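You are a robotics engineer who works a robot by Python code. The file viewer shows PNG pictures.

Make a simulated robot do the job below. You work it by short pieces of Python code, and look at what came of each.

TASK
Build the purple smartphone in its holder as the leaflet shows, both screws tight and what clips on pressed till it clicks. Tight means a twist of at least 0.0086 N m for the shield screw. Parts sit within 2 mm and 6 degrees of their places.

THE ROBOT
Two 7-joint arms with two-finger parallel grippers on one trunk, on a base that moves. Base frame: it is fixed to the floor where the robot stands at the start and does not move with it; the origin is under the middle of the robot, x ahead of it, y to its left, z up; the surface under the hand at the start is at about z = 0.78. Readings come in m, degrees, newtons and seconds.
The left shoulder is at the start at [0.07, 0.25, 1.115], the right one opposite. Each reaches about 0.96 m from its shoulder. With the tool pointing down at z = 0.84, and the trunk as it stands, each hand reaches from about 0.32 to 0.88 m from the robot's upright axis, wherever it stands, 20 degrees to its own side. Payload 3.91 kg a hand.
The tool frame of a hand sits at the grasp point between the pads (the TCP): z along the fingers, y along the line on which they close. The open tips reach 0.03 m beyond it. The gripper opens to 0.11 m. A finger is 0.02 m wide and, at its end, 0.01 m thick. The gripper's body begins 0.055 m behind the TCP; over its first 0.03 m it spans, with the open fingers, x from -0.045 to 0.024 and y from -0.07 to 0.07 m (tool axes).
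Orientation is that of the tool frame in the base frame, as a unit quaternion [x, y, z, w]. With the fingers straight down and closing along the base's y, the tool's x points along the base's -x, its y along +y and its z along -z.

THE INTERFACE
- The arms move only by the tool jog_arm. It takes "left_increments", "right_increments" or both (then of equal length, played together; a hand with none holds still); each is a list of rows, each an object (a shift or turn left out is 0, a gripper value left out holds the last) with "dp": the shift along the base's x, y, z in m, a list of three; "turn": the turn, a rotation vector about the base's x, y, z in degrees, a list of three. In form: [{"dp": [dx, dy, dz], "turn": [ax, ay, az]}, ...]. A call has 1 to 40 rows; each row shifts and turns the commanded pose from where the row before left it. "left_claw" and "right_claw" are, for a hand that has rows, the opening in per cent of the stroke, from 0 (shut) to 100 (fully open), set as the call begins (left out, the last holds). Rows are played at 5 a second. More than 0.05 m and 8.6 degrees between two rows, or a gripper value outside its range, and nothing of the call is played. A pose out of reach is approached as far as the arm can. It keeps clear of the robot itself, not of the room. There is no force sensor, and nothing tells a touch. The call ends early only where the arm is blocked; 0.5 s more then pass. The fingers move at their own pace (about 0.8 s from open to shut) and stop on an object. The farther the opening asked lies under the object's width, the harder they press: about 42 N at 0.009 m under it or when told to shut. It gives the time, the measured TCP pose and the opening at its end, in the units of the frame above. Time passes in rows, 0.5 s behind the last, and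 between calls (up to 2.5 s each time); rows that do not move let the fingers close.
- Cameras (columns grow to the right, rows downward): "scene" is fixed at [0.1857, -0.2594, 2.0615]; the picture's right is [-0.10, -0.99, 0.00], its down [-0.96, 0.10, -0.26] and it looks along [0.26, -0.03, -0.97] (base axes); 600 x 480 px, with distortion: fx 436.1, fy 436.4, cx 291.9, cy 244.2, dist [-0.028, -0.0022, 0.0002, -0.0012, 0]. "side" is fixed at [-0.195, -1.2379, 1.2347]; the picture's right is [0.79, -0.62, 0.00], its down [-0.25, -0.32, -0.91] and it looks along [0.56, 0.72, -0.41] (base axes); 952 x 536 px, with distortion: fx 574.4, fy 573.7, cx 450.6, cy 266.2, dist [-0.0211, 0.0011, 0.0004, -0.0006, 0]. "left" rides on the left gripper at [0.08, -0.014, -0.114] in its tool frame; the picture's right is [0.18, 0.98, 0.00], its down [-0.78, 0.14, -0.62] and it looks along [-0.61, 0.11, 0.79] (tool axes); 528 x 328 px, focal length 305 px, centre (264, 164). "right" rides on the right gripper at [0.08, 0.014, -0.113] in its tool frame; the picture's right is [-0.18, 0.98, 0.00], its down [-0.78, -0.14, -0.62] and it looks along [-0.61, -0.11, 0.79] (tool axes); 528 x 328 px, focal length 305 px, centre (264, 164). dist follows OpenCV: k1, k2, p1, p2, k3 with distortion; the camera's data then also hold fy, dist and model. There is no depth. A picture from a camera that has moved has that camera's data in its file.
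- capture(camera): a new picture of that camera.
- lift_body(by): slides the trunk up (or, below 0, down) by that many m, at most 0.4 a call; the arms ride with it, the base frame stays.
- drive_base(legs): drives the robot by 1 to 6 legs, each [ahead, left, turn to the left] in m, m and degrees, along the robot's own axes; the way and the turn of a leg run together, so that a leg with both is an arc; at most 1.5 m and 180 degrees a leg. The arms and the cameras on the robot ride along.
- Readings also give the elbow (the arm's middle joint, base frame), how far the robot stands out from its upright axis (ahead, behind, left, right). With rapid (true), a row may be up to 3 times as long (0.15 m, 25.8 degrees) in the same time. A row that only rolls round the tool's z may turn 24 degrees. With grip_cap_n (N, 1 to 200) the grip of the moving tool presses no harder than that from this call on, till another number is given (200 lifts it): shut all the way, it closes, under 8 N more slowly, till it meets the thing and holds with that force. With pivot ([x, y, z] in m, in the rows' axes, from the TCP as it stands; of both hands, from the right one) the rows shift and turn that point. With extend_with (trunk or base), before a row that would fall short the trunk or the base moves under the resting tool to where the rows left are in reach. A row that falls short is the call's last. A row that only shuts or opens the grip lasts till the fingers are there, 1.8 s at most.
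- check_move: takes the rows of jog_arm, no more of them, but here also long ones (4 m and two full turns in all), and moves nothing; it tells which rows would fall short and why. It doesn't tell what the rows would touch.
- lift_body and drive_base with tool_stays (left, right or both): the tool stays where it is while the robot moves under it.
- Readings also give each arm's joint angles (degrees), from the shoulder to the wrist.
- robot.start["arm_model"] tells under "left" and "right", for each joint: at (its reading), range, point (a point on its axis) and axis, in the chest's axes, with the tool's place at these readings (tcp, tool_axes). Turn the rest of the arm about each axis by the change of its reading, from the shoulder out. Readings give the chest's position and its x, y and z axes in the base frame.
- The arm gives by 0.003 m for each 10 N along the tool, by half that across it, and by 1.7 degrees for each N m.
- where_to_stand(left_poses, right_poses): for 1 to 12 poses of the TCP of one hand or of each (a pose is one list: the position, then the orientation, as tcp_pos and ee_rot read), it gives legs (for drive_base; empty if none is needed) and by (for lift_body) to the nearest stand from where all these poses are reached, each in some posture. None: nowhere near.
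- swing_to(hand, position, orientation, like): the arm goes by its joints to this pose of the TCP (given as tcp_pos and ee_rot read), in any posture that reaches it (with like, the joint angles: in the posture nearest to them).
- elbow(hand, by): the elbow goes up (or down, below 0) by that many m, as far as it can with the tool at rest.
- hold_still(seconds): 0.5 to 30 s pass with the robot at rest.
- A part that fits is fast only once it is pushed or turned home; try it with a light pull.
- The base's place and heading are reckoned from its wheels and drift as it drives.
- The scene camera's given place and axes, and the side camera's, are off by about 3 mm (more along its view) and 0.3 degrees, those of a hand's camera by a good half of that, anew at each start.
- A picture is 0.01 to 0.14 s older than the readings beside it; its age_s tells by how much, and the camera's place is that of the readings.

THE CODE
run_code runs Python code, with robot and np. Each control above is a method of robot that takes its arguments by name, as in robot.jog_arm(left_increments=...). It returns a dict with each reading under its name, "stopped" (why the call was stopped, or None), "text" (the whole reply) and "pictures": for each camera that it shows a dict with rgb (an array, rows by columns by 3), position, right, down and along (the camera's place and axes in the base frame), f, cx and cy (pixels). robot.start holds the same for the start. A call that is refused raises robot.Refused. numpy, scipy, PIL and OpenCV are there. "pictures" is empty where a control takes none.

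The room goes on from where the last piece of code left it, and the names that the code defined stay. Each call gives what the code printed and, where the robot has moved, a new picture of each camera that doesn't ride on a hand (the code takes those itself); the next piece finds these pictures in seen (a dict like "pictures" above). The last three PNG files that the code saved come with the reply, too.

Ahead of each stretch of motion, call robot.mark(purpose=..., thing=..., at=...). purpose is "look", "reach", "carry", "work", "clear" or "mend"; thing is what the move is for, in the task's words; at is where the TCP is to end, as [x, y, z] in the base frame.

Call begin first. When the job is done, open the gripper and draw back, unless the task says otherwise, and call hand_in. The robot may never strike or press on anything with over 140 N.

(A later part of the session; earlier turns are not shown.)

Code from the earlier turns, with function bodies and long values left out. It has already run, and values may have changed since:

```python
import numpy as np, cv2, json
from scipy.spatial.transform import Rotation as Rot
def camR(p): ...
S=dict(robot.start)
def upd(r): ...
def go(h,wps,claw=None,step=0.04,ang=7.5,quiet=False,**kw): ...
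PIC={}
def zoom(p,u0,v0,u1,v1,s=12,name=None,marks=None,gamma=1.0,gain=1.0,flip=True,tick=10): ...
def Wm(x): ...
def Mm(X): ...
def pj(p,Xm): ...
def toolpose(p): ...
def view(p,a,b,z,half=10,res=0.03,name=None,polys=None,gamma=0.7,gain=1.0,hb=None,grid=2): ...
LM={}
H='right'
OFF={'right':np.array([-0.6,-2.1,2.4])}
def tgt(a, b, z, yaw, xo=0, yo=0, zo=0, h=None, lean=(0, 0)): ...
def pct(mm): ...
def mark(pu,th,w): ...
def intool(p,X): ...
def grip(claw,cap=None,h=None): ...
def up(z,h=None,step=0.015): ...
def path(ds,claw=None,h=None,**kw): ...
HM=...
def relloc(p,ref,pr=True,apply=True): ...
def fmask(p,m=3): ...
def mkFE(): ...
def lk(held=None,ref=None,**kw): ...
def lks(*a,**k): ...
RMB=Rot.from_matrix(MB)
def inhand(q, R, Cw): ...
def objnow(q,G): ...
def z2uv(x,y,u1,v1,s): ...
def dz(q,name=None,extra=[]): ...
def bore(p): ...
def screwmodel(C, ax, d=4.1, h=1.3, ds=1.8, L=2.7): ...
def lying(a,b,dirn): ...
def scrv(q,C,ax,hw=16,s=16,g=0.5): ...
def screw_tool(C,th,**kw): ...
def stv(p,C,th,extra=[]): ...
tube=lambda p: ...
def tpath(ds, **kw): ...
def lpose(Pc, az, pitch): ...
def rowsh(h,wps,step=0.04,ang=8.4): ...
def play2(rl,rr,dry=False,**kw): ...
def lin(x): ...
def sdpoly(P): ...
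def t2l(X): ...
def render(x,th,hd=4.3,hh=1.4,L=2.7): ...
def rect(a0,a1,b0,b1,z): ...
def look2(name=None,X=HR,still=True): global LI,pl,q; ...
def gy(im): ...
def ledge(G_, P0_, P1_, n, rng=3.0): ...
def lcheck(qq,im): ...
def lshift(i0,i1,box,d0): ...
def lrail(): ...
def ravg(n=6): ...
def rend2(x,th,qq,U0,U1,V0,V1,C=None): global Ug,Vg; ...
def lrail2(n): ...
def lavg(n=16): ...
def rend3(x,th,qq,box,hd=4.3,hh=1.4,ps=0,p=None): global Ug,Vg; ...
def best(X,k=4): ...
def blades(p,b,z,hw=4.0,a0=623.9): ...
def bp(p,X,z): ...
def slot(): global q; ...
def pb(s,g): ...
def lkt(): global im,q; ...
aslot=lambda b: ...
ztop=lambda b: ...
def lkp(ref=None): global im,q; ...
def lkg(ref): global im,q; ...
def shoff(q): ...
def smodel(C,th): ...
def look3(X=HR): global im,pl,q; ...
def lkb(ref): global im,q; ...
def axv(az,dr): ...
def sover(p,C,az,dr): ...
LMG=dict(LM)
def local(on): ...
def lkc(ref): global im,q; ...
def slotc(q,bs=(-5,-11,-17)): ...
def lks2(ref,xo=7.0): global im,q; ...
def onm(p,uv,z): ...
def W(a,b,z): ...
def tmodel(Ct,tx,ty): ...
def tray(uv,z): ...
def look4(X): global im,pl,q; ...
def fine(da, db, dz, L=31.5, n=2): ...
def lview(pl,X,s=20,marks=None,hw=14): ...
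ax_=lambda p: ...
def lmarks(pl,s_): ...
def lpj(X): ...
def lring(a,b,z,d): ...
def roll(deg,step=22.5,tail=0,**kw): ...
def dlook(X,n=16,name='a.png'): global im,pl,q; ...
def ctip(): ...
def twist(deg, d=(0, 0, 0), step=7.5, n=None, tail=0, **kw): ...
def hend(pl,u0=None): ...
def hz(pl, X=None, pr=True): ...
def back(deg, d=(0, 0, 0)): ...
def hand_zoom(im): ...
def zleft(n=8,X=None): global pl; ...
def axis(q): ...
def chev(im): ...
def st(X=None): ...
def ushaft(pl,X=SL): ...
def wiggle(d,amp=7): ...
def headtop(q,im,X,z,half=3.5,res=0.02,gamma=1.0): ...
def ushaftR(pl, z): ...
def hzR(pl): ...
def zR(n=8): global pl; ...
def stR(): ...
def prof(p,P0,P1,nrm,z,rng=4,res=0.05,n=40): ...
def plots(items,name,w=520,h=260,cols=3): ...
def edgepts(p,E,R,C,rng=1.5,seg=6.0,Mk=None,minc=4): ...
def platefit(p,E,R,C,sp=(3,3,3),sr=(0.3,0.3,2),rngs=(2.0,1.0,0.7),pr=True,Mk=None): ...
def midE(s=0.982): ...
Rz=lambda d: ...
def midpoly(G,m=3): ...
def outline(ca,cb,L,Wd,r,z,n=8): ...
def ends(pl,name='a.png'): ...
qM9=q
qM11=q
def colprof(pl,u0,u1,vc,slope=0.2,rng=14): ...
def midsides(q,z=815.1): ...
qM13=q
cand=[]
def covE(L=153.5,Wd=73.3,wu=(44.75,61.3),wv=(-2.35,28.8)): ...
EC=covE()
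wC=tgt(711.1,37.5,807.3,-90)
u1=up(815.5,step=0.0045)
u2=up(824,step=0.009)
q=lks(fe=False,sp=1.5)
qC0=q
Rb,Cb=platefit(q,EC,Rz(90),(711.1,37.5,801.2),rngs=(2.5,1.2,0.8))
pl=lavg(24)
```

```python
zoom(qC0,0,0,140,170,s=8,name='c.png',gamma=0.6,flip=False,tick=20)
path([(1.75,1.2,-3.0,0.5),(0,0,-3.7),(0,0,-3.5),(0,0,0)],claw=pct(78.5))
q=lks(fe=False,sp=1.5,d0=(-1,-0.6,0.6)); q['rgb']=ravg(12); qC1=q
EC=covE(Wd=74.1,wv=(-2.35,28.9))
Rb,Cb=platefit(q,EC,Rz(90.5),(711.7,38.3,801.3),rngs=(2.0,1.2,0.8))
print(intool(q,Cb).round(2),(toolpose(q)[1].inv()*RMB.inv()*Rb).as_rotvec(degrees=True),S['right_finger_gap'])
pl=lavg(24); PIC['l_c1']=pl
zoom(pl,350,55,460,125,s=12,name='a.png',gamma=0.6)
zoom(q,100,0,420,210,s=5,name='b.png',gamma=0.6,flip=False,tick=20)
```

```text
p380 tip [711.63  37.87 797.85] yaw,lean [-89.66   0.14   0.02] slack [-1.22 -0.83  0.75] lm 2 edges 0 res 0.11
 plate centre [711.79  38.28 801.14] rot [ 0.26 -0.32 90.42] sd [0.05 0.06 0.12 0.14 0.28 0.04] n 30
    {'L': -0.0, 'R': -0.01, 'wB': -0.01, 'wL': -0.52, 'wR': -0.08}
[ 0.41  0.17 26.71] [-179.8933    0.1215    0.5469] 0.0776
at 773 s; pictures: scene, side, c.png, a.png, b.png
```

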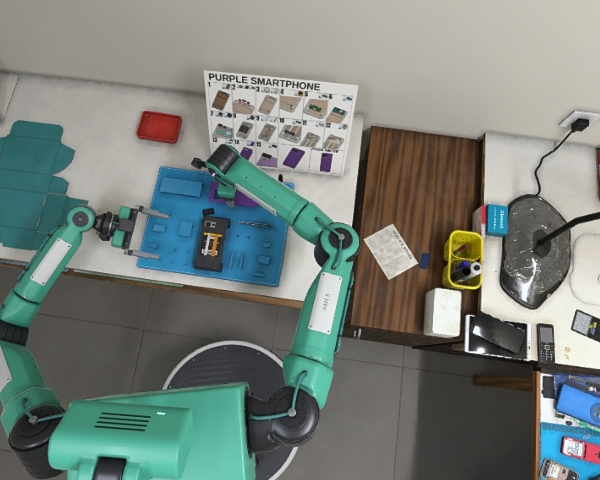

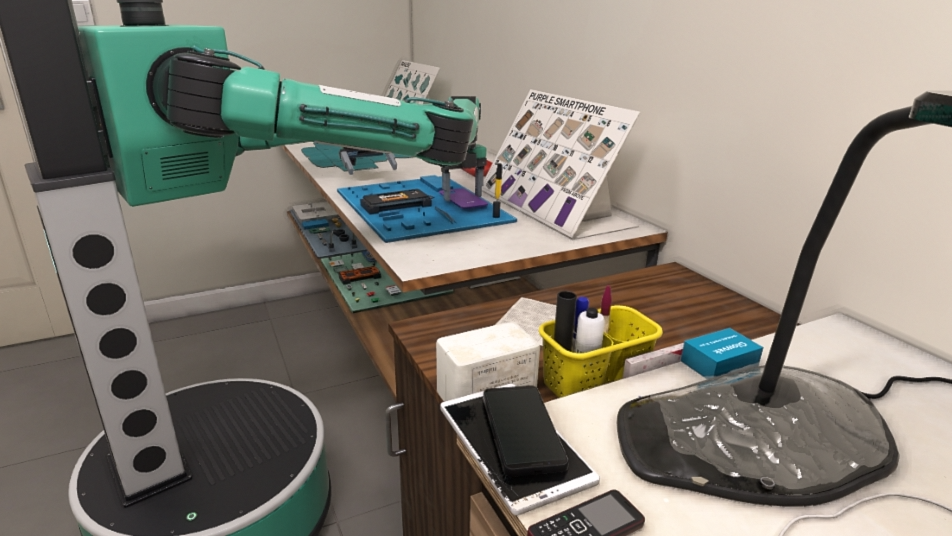

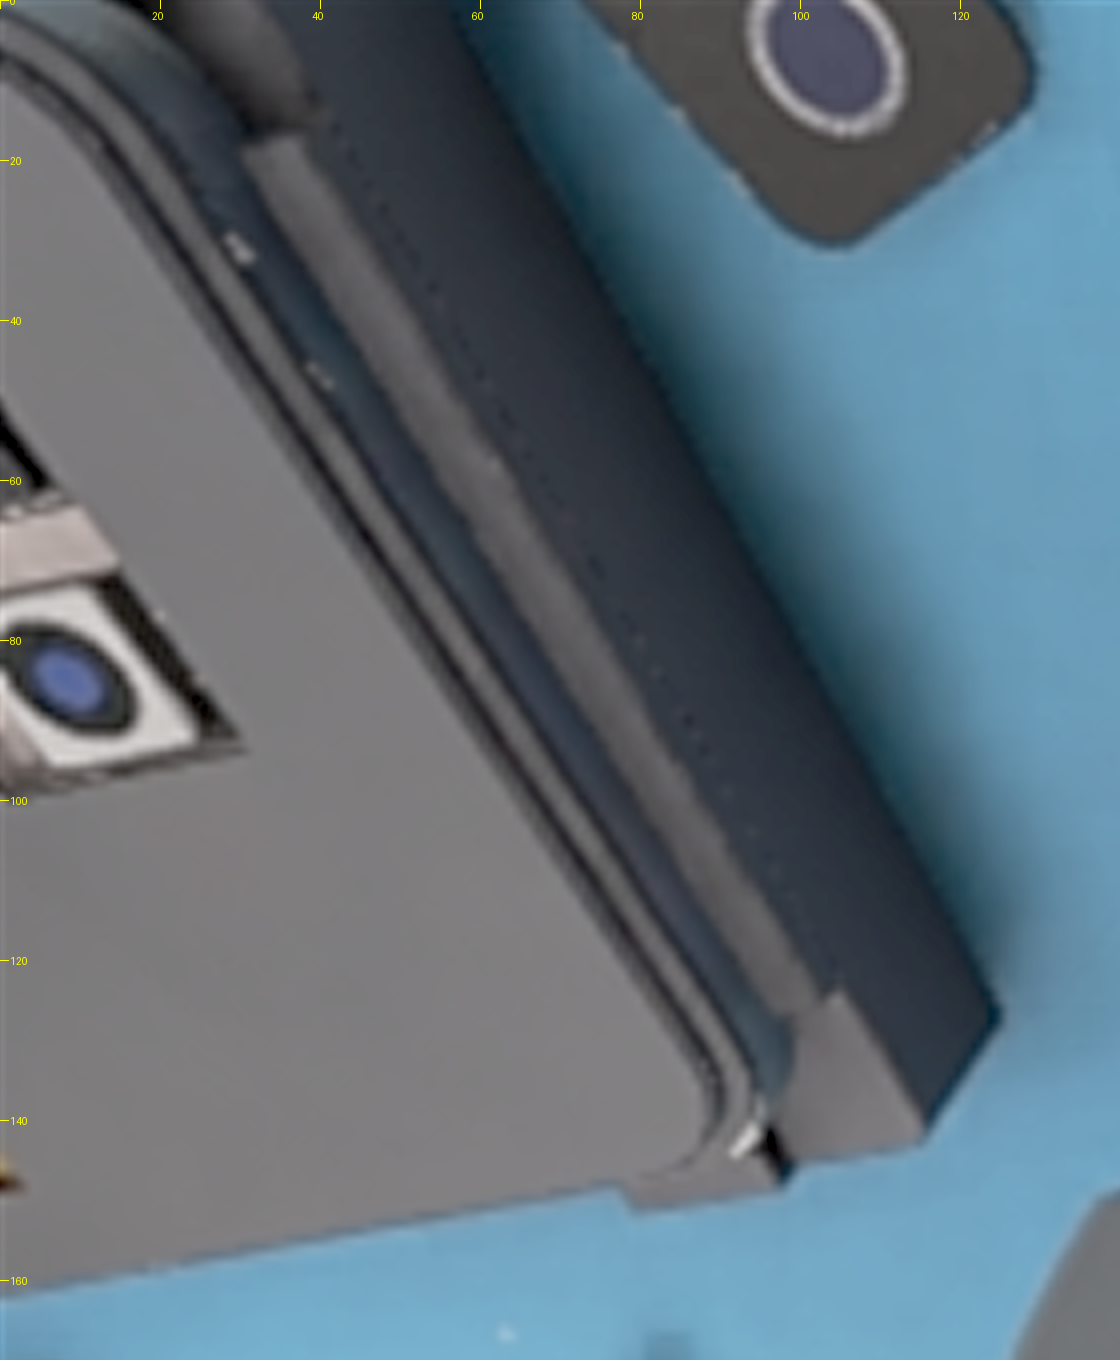

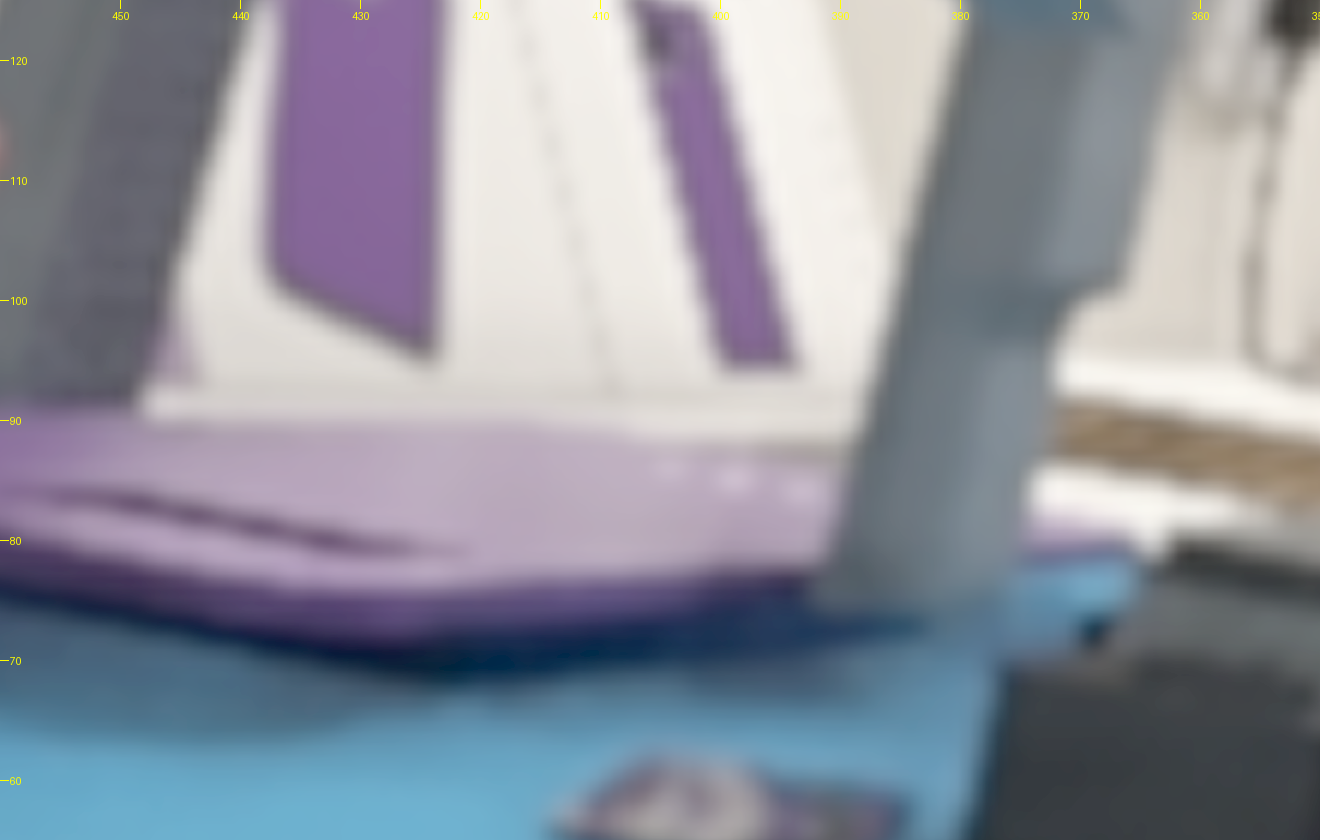

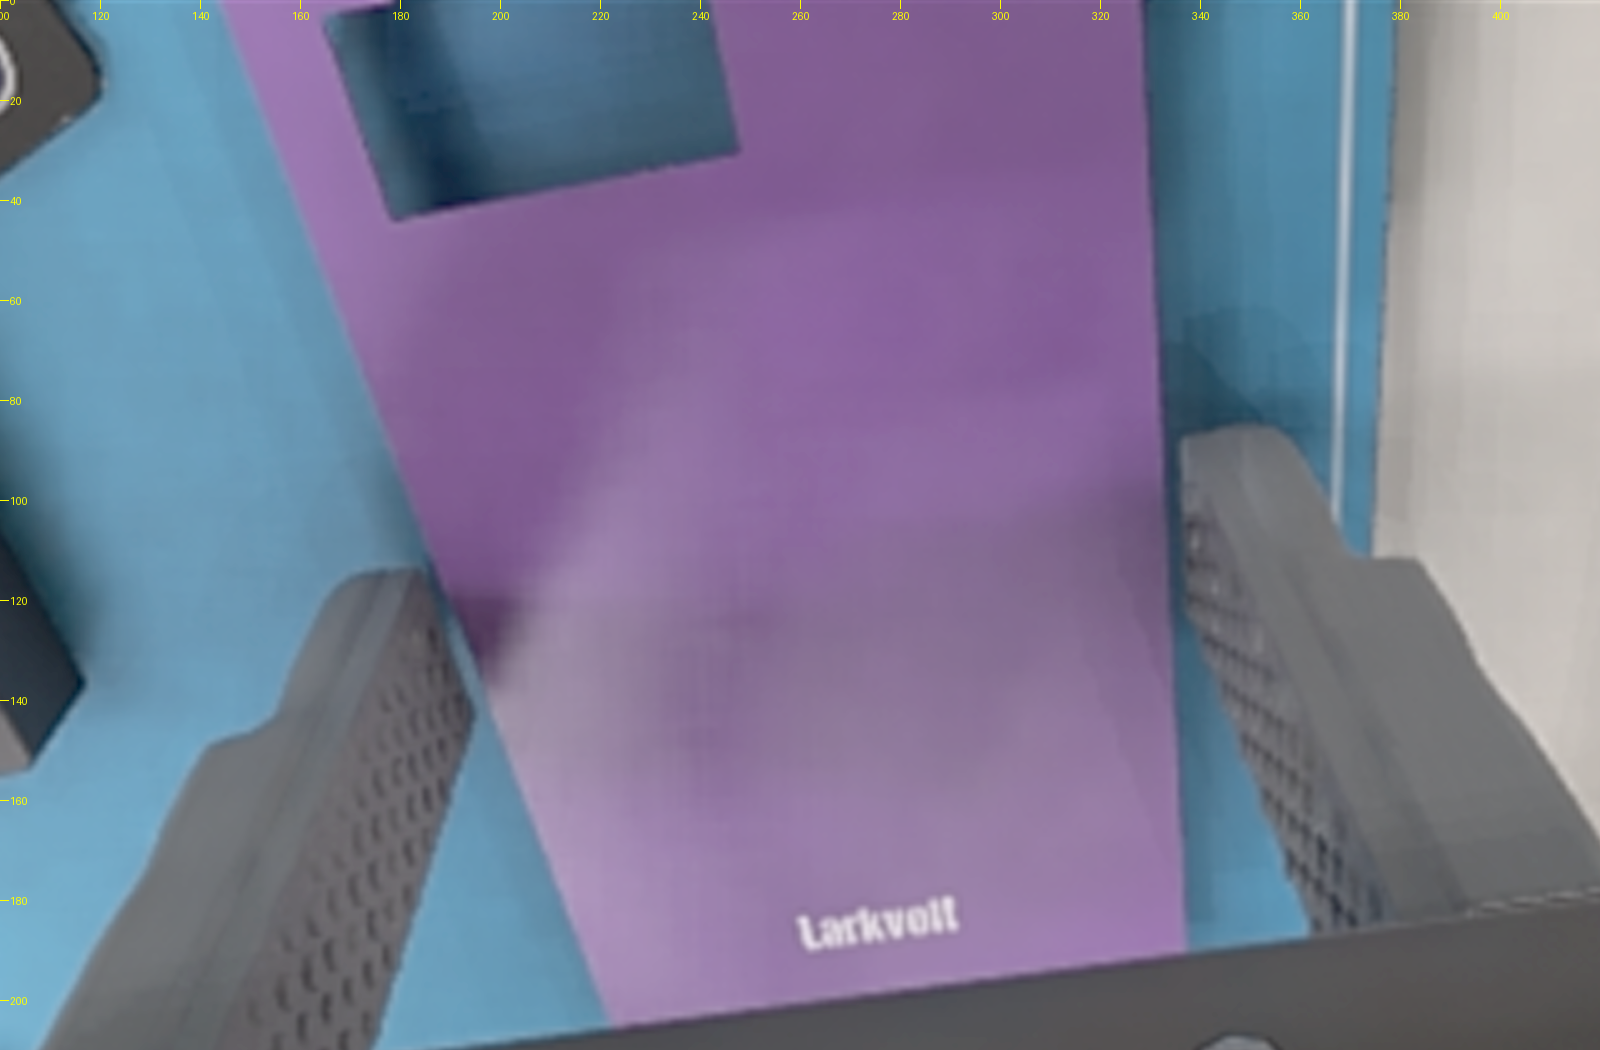

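```python
grip(pct(71.0),8)
upd(robot.hold_still(seconds=0.5))
q=lk(fe=False,sp=1.5,d0=(-1,-0.6,0.6)); q['rgb']=ravg(12); qC2=q
Rb,Cb=platefit(q,EC,Rz(90.4),(711.7,38.3,801.2),rngs=(1.2,0.8))
print(intool(q,Cb).round(2),(toolpose(q)[1].inv()*RMB.inv()*Rb).as_rotvec(degrees=True),S['right_finger_gap'])
G=inhand(q,Rb,Cb)
if 0.0725<S['right_finger_gap']<0.075:
    LM.pop('lark',None); LMG.pop('lark',None)
    mark('carry','back cover',tgt(544.2,75.9,813,-180))
    path([(0,0,2),(0,0,4),(0,0,7),(0,0,9)])
    upd(robot.hold_still(seconds=0.5))
    q=lk(fe=False); q['rgb']=ravg(12); qC3=q
    Rn,Cn=objnow(q,G); Rb,Cb=platefit(q,EC,Rn,Cn,rngs=(1.2,0.8))
    print(intool(q,Cb).round(2),(toolpose(q)[1].inv()*RMB.inv()*Rb).as_rotvec(degrees=True),S['right_finger_gap'])
    pl=lavg(24); PIC['l_c2']=pl
    zoom(pl,350,70,510,130,s=10,name='a.png',gamma=0.6)
    zoom(q,100,0,420,210,s=5,name='b.png',gamma=0.6,flip=False,tick=20)
```

```text
gap 0.0738 t 773.9
  p381 tip [711.64  38.16 797.53] yaw,lean [-89.48  -0.01  -0.  ] slack [-1.21 -0.54  0.43] lm 2 edges 0 res 0.03
 plate centre [711.6   38.14 801.2 ] rot [ 0.31 -0.31 90.61] sd [0.05 0.06 0.12 0.13 0.29 0.04] n 29
    {'L': -0.01, 'R': -0.01, 'wB': 0.0, 'wL': -0.53, 'wR': -0.12}
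[-0.01 -0.04 26.34] [179.9868  -0.153   -0.6248] 0.0737
  p382 tip [712.6   38.47 819.39] yaw,lean [-89.4   -0.09   0.03] slack [-0.25 -0.23  0.29] lm 1 edges 0 res 0.14
 plate centre [712.61  38.5  823.01] rot [ 0.32  0.01 90.7 ] sd [0.05 0.07 0.13 0.14 0.3  0.04] n 27
    {'L': 0.02, 'R': -0.01, 'wB': 0.02, 'wR': -0.04}
[ 0.03  0.01 26.38] [-179.8864    0.1522    0.2665] 0.0737
at 776 s; pictures: scene, side, a.png, b.png
```

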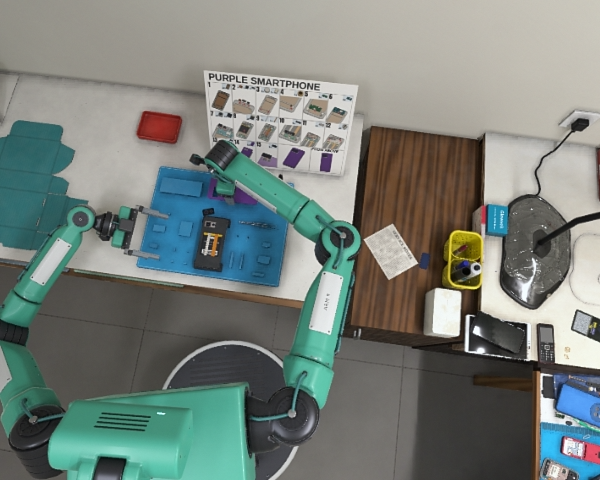

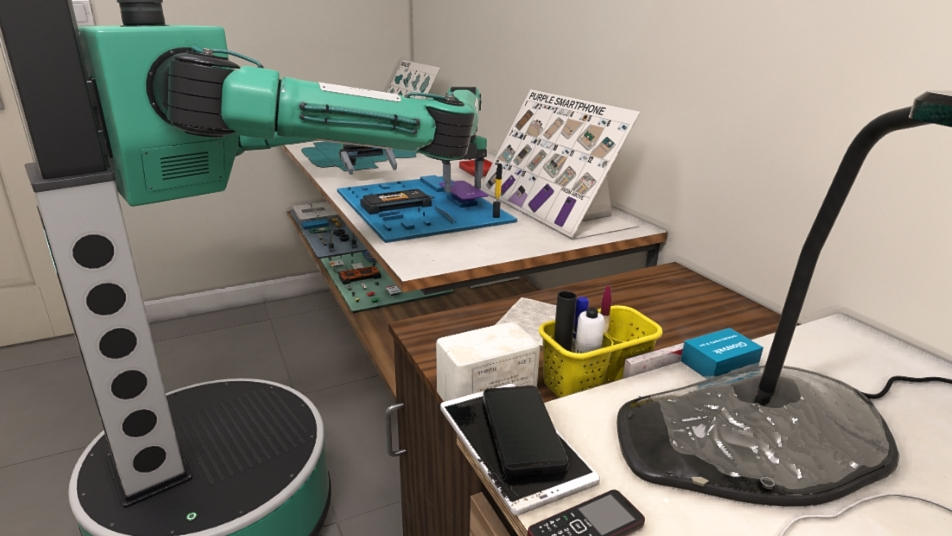

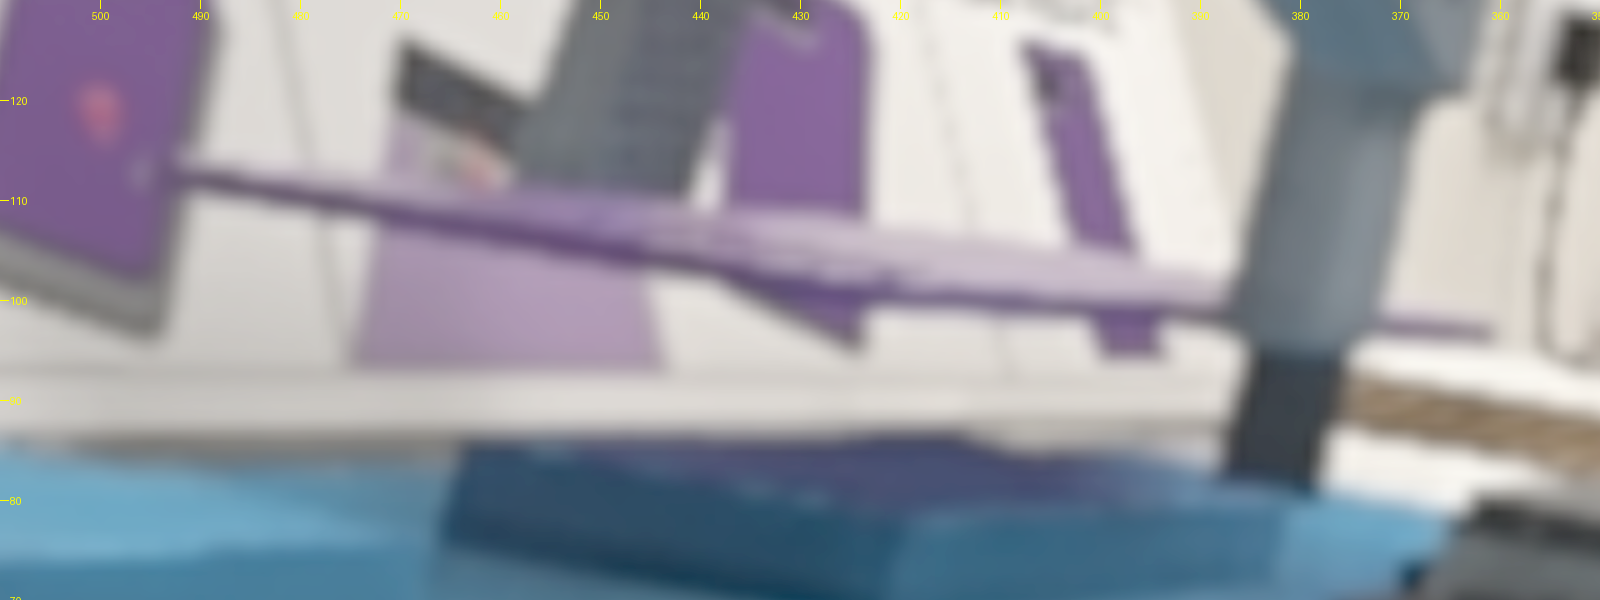

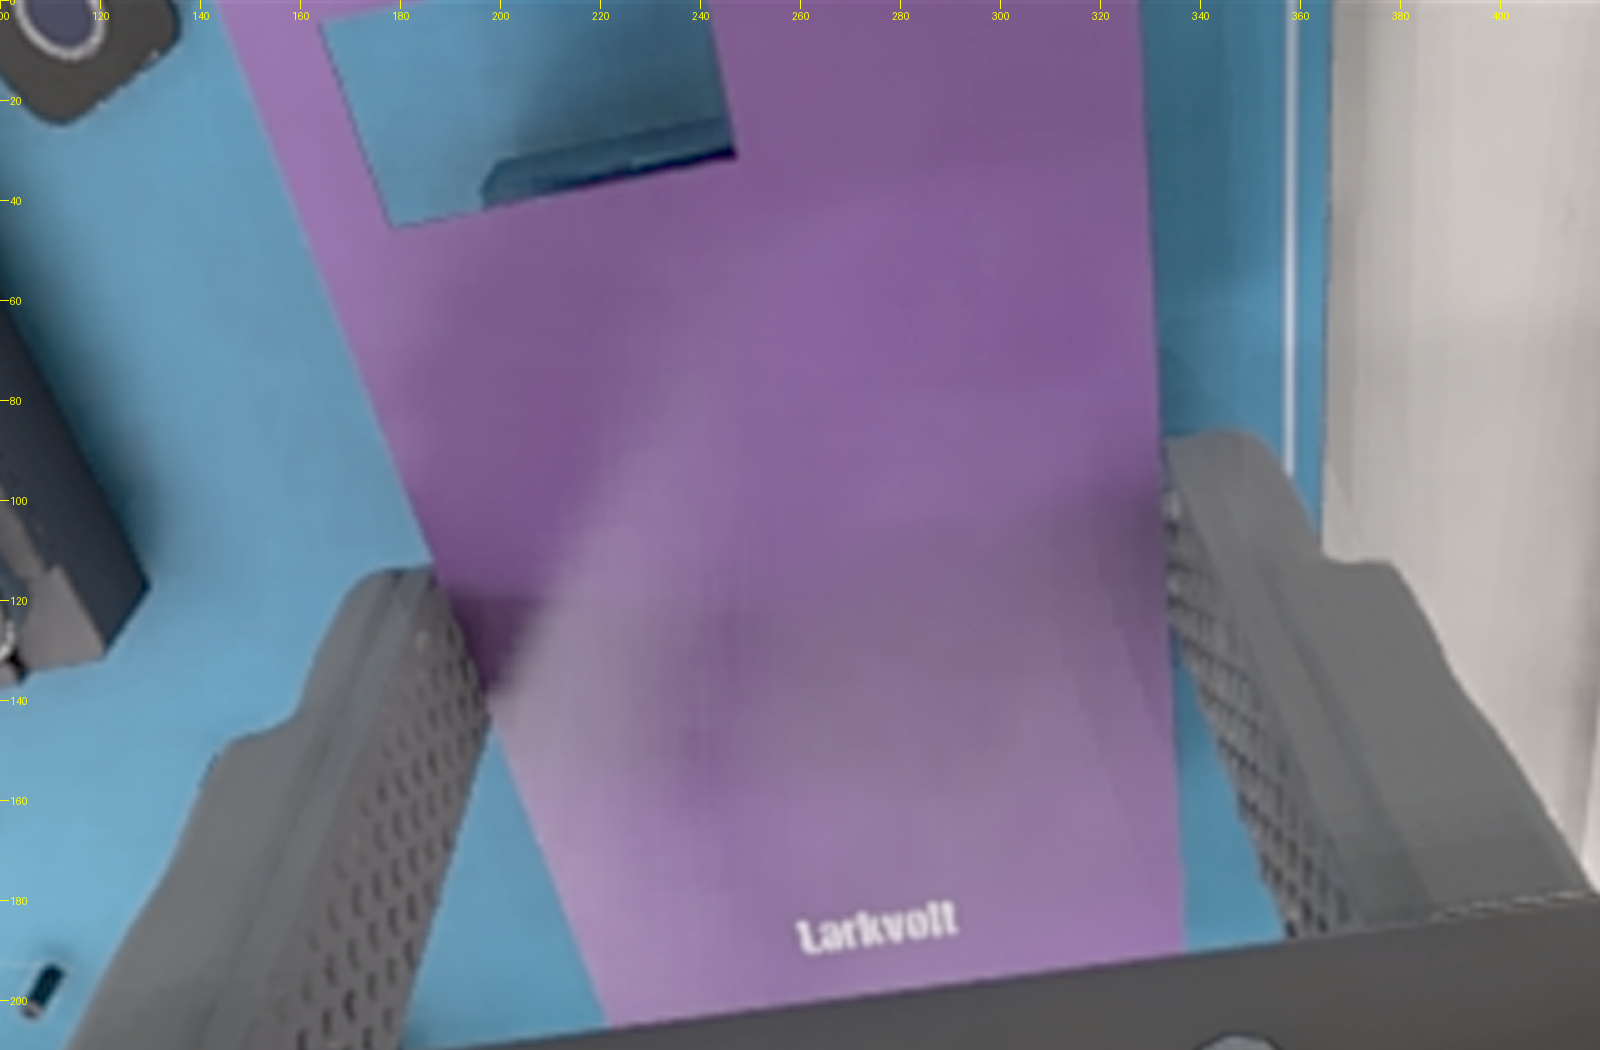

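```python
for k in list(LM):
    if k.startswith(('kb','kli','kmic','kvib')) or k in('sens','earp','fcam','shb1','shb3','bat4'): LM.pop(k,None); LMG.pop(k,None)
HM['cover']=(686,735,-26,100,800.3)
Gc=(Rot.from_rotvec([180,0,0],degrees=True)*Rz(0.08),np.array([0.0,0.0,26.35]))
OFF[H]=np.array([-1.3,-1.45,5.2])
w1=tgt(695,42,830,-102); w2=tgt(640,58,833,-135); w3=tgt(575,72,829,-168); w4=tgt(548,75.5,824,-178.5); w5=tgt(544.3,75.9,819.5,-179.25)
go(H,[w1+(0.02,),w2+(0.025,),w3+(0.025,),w4+(0.015,),w5+(0.004,)],ang=8)
q=lks(fe=False,sp=1.0); q['rgb']=ravg(12); qC4=q
print([o[0] for o in q['lo']])
ph=lambda p:pj(p,rect(462,630,32,120,815)) if False else pj(p,np.array([[462,32,815],[630,32,815],[630,120,815],[462,120,815.]]))
refM=dict(qM9); refM['held']=ph(refM); q['held']=ph(q)
relloc(q,refM)
Rn,Cn=objnow(q,Gc); print(Cn.round(2),Rn.as_rotvec(degrees=True).round(2))
pl=lavg(30); PIC['l_c3']=pl; ends(pl)
view(q,560,76,Cn[2],half=55,hb=48,res=0.09,name='b.png',grid=5,gamma=0.55,polys=[[(467.45,38.78),(620.98,38.78),(620.98,113.02),(467.45,113.02)]])
```

```text
right t 779.7 pos [ 0.5474 -0.0552  0.8484] err mm [-0.9 -0.2  4.1] rot err [ 0.23 -0.03 -0.62] gap 0.0737 stopped None
  p383 tip [544.63  75.52 819.07] yaw,lean [-179.42   -0.03   -0.02] slack [ 0.33 -0.38 -0.43] lm 3 edges 0 res 0.13
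['scr2', 'lensB', 'scr3']
 rel: n 56 med 0.96 tip [544.82  75.55 819.43] lean [-179.67    0.2     0.14] moved [ 0.19 -0.32  1.5 ] slack [ 0.59 -0.07 -0.1 ]
[544.81  75.54 823.08] [ 0.14 -0.2   0.41]
at 780 s; pictures: scene, side, a.png, b.png
```

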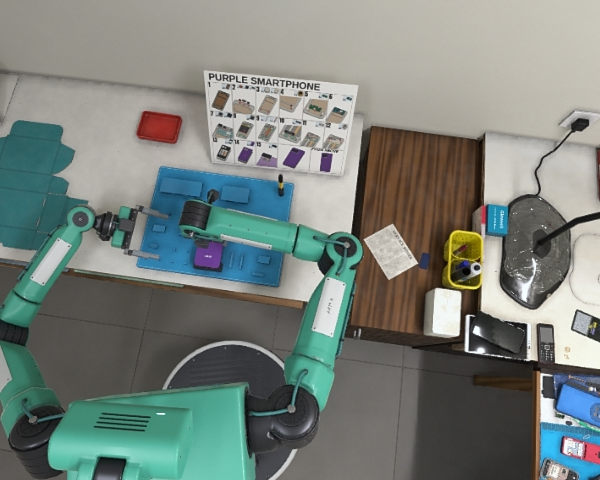

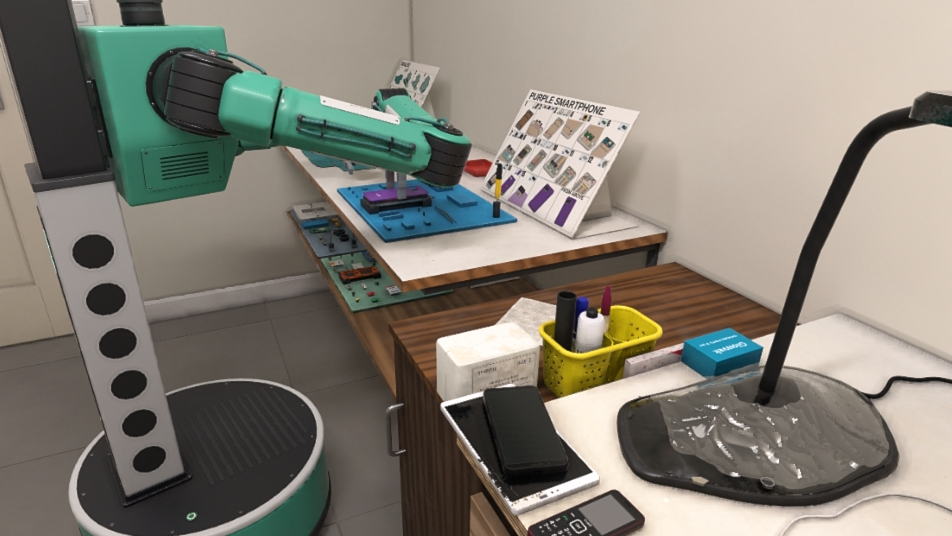

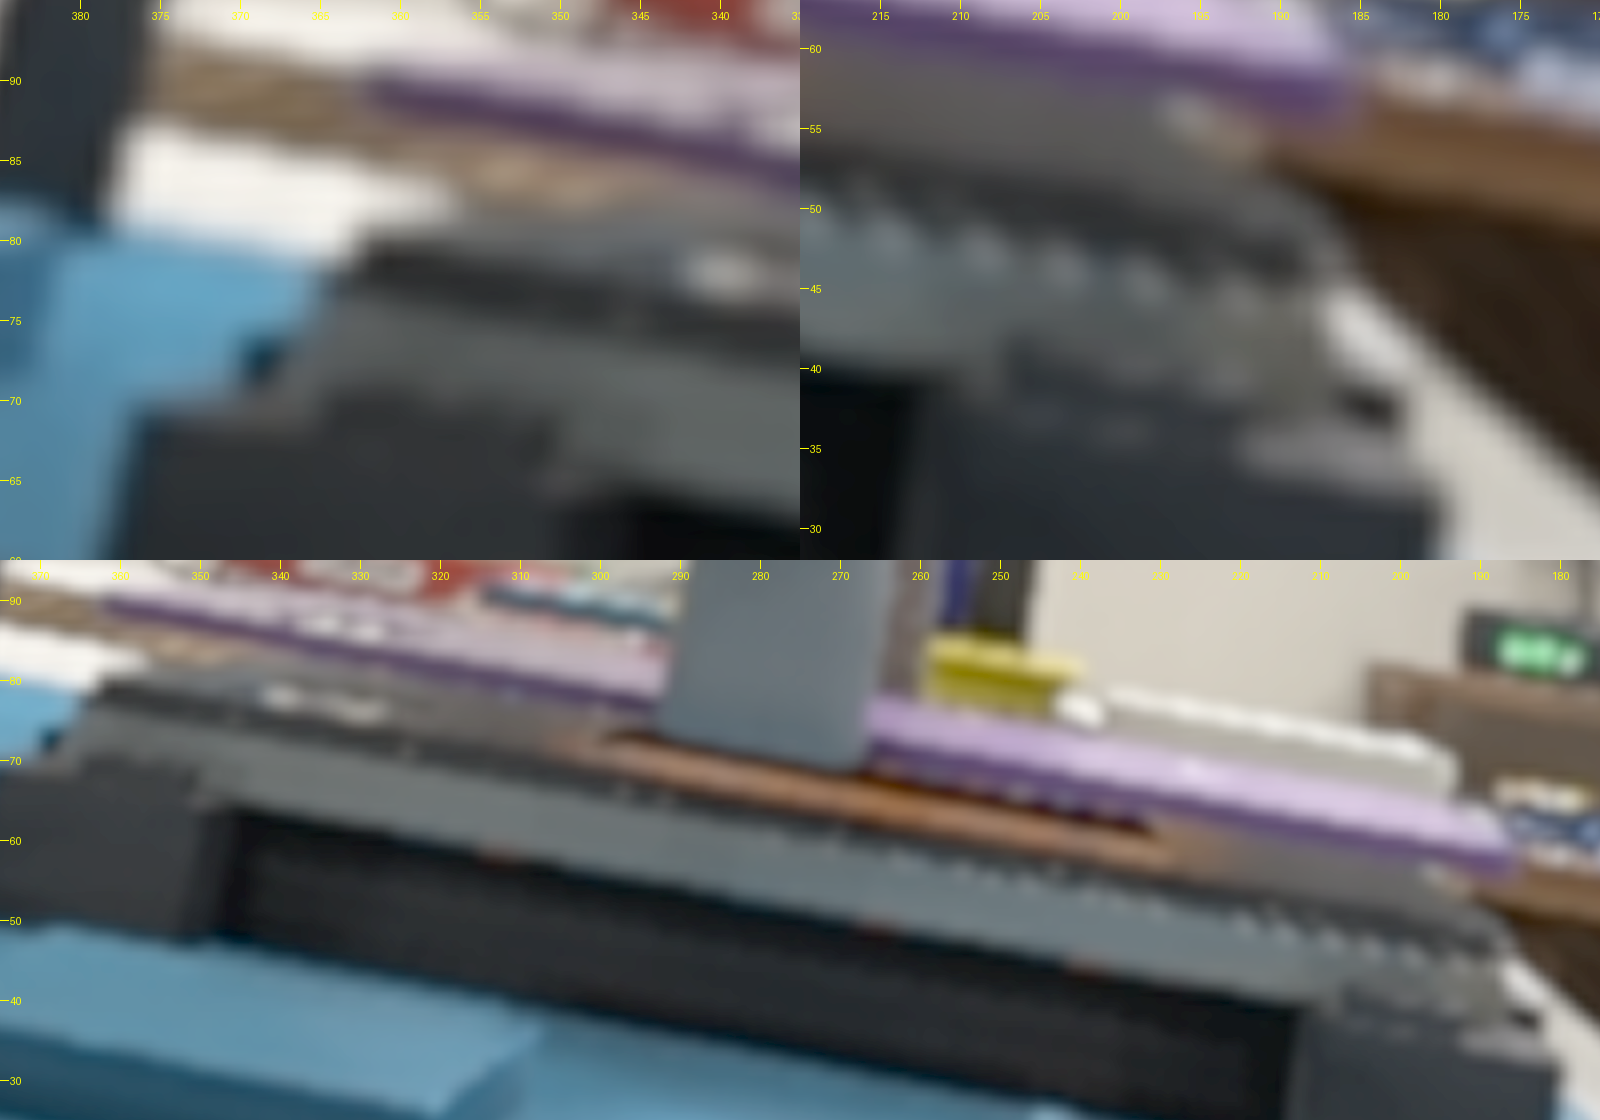

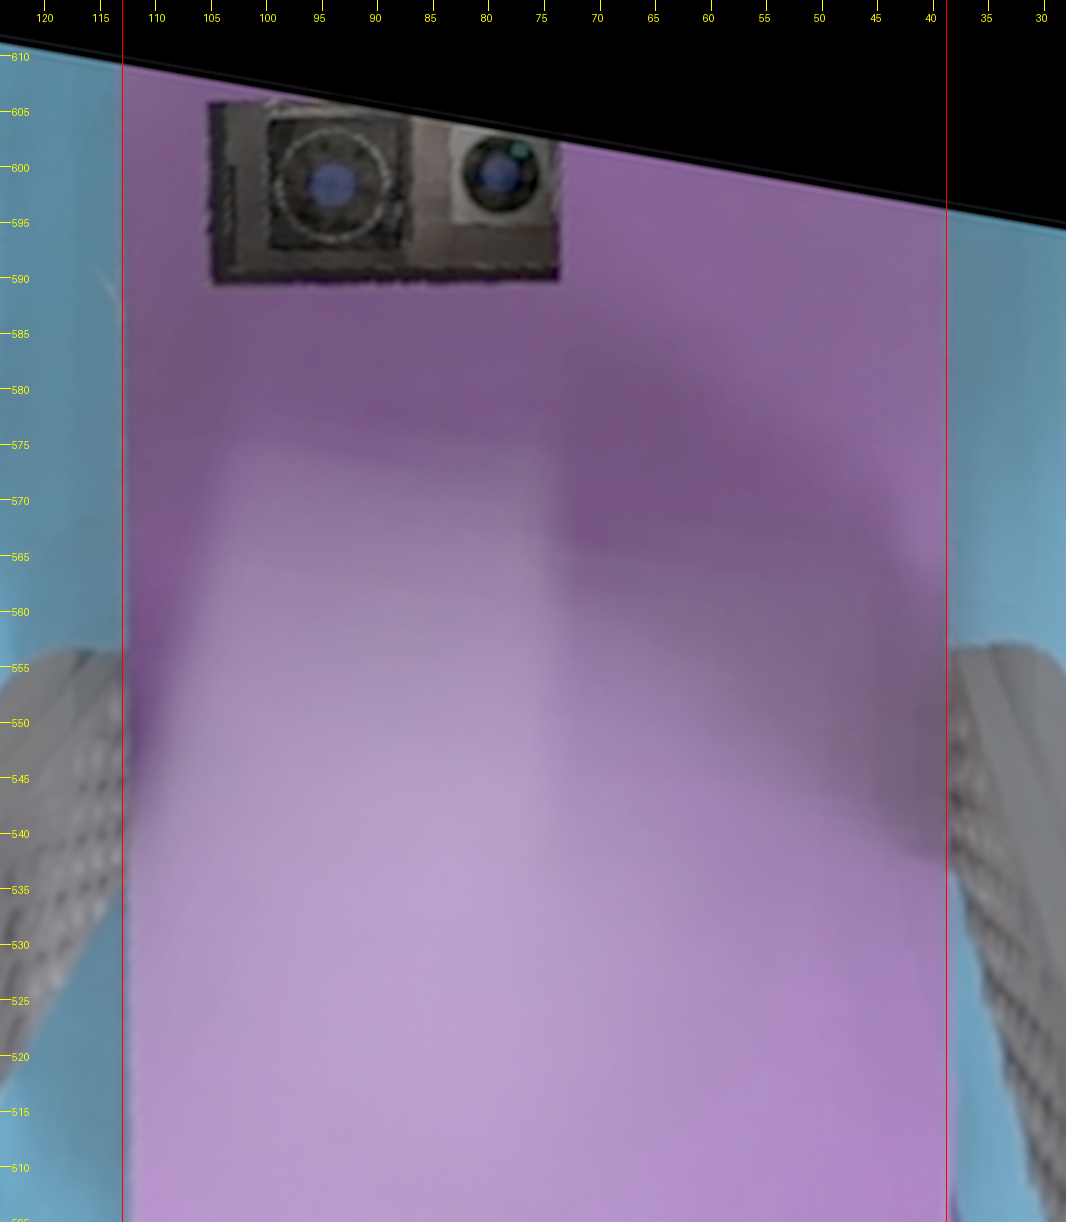

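```python
path([(-0.15,0.25,-2.2,0.15),(-0.1,0.2,-2.0,0.15)])
def covlook(ref,d0=(0,0,0),name=None):
    q=lks(fe=False,sp=1.5,d0=d0); q['rgb']=ravg(12)
    r=dict(ref); r['held']=ph(r); q['held']=ph(q); relloc(q,r)
    Rn,Cn=objnow(q,Gc); print(' by grip',Cn.round(2),Rn.as_rotvec(degrees=True).round(2),S['right_finger_gap'])
    return q,Rn,Cn
q,Rn,Cn=covlook(qM13,(0.3,-0.3,-0.2)); qC5=q
pl=lavg(30); PIC['l_c4']=pl; ends(pl)
view(q,560,76,Cn[2],half=55,hb=48,res=0.09,name='b.png',grid=5,gamma=0.55,polys=[[(467.45,38.78),(620.98,38.78),(620.98,113.02),(467.45,113.02)]])
```

```text
p384 tip [543.96  75.58 814.57] yaw,lean [-179.     -0.01   -0.04] slack [-0.09 -0.77 -0.73] lm 3 edges 0 res 0.23
 rel: n 48 med 3.35 tip [544.18  75.7  814.69] lean [-179.13   -0.23    0.03] moved [-1.29 -0.74 -0.04] slack [-0.64 -0.94 -8.44]
 by grip [544.19  75.7  818.34] [0.03 0.23 0.95] 0.0737
at 781 s; pictures: scene, side, a.png, b.png
```

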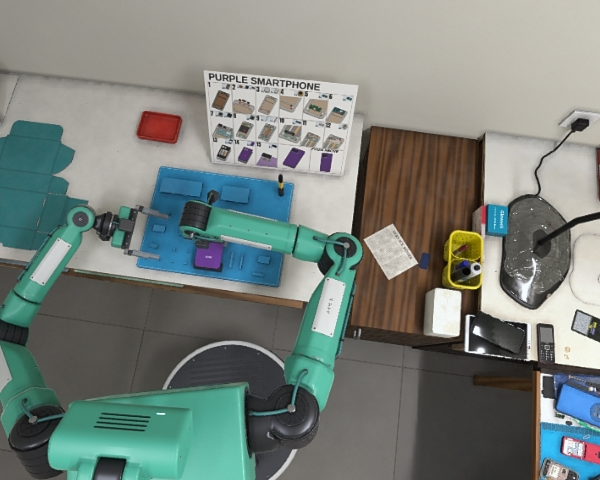

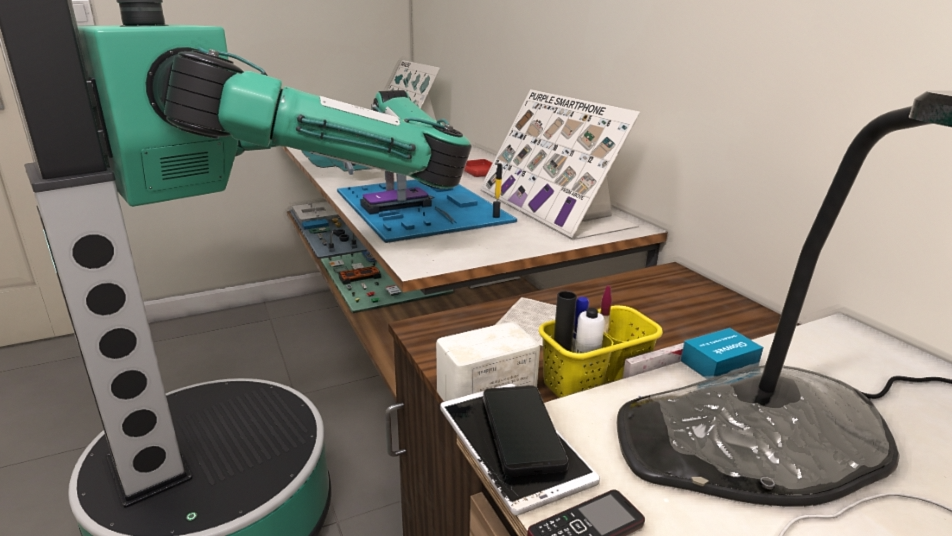

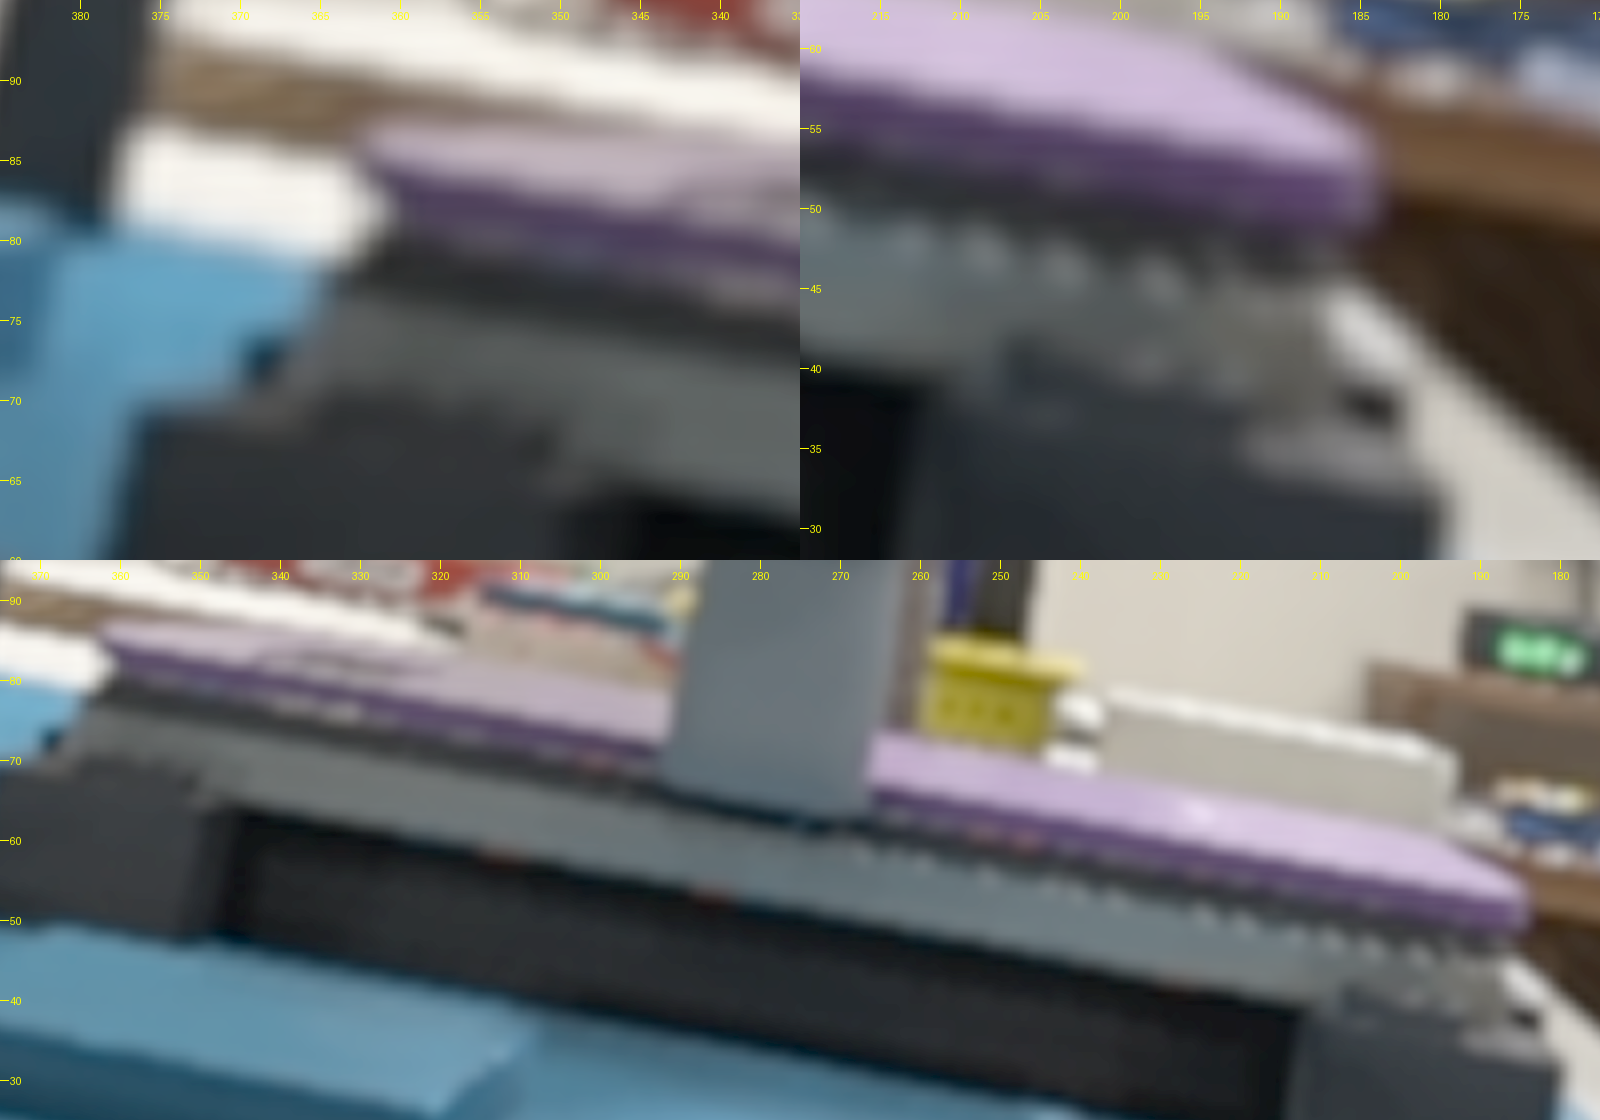

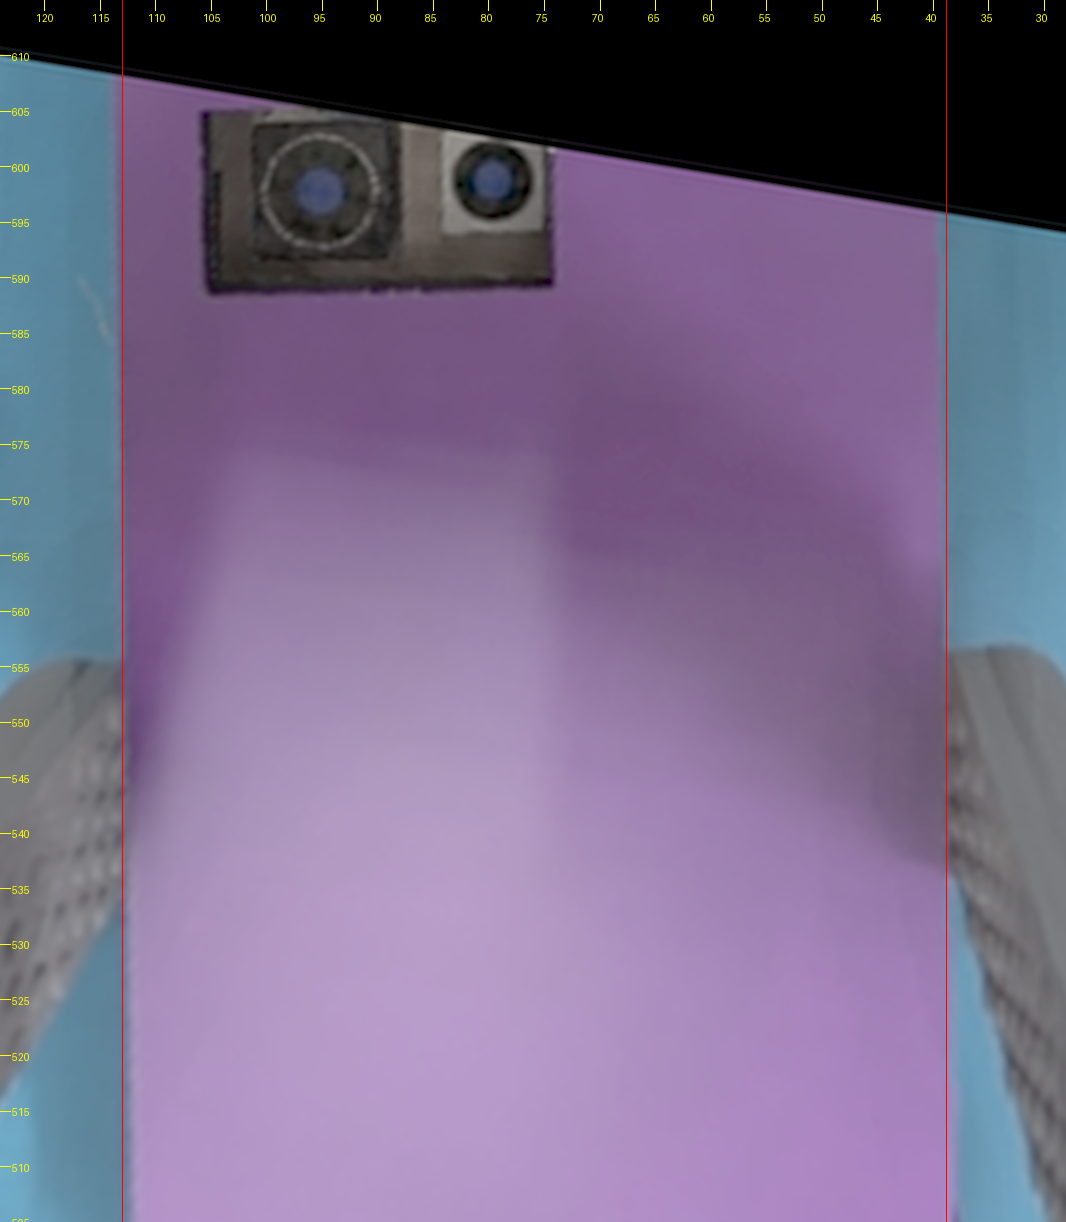

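```python
path([(0.55,0.25,-0.2,-0.35),(0,0,-0.7),(0,0,-0.9)])
q,Rn,Cn=covlook(qM11,(0.0,-0.6,0)); qC6=q
pl=lavg(30); PIC['l_c5']=pl; ends(pl)
view(q,560,76,Cn[2],half=55,hb=48,res=0.09,name='b.png',grid=5,gamma=0.55,polys=[[(467.45,38.78),(620.98,38.78),(620.98,113.02),(467.45,113.02)]])
```

```text
p385 tip [544.57  75.9  813.26] yaw,lean [-179.48   -0.04   -0.04] slack [-0.03 -0.7  -0.24] lm 4 edges 0 res 0.29
 rel: n 59 med 1.58 tip [545.08  76.   813.83] lean [-179.67    0.03    0.14] moved [ 0.61 -0.33 -3.02] slack [ 0.71 -0.78  0.38]
 by grip [545.08  76.   817.48] [ 0.14 -0.03  0.41] 0.0737
at 783 s; pictures: scene, side, a.png, b.png
```

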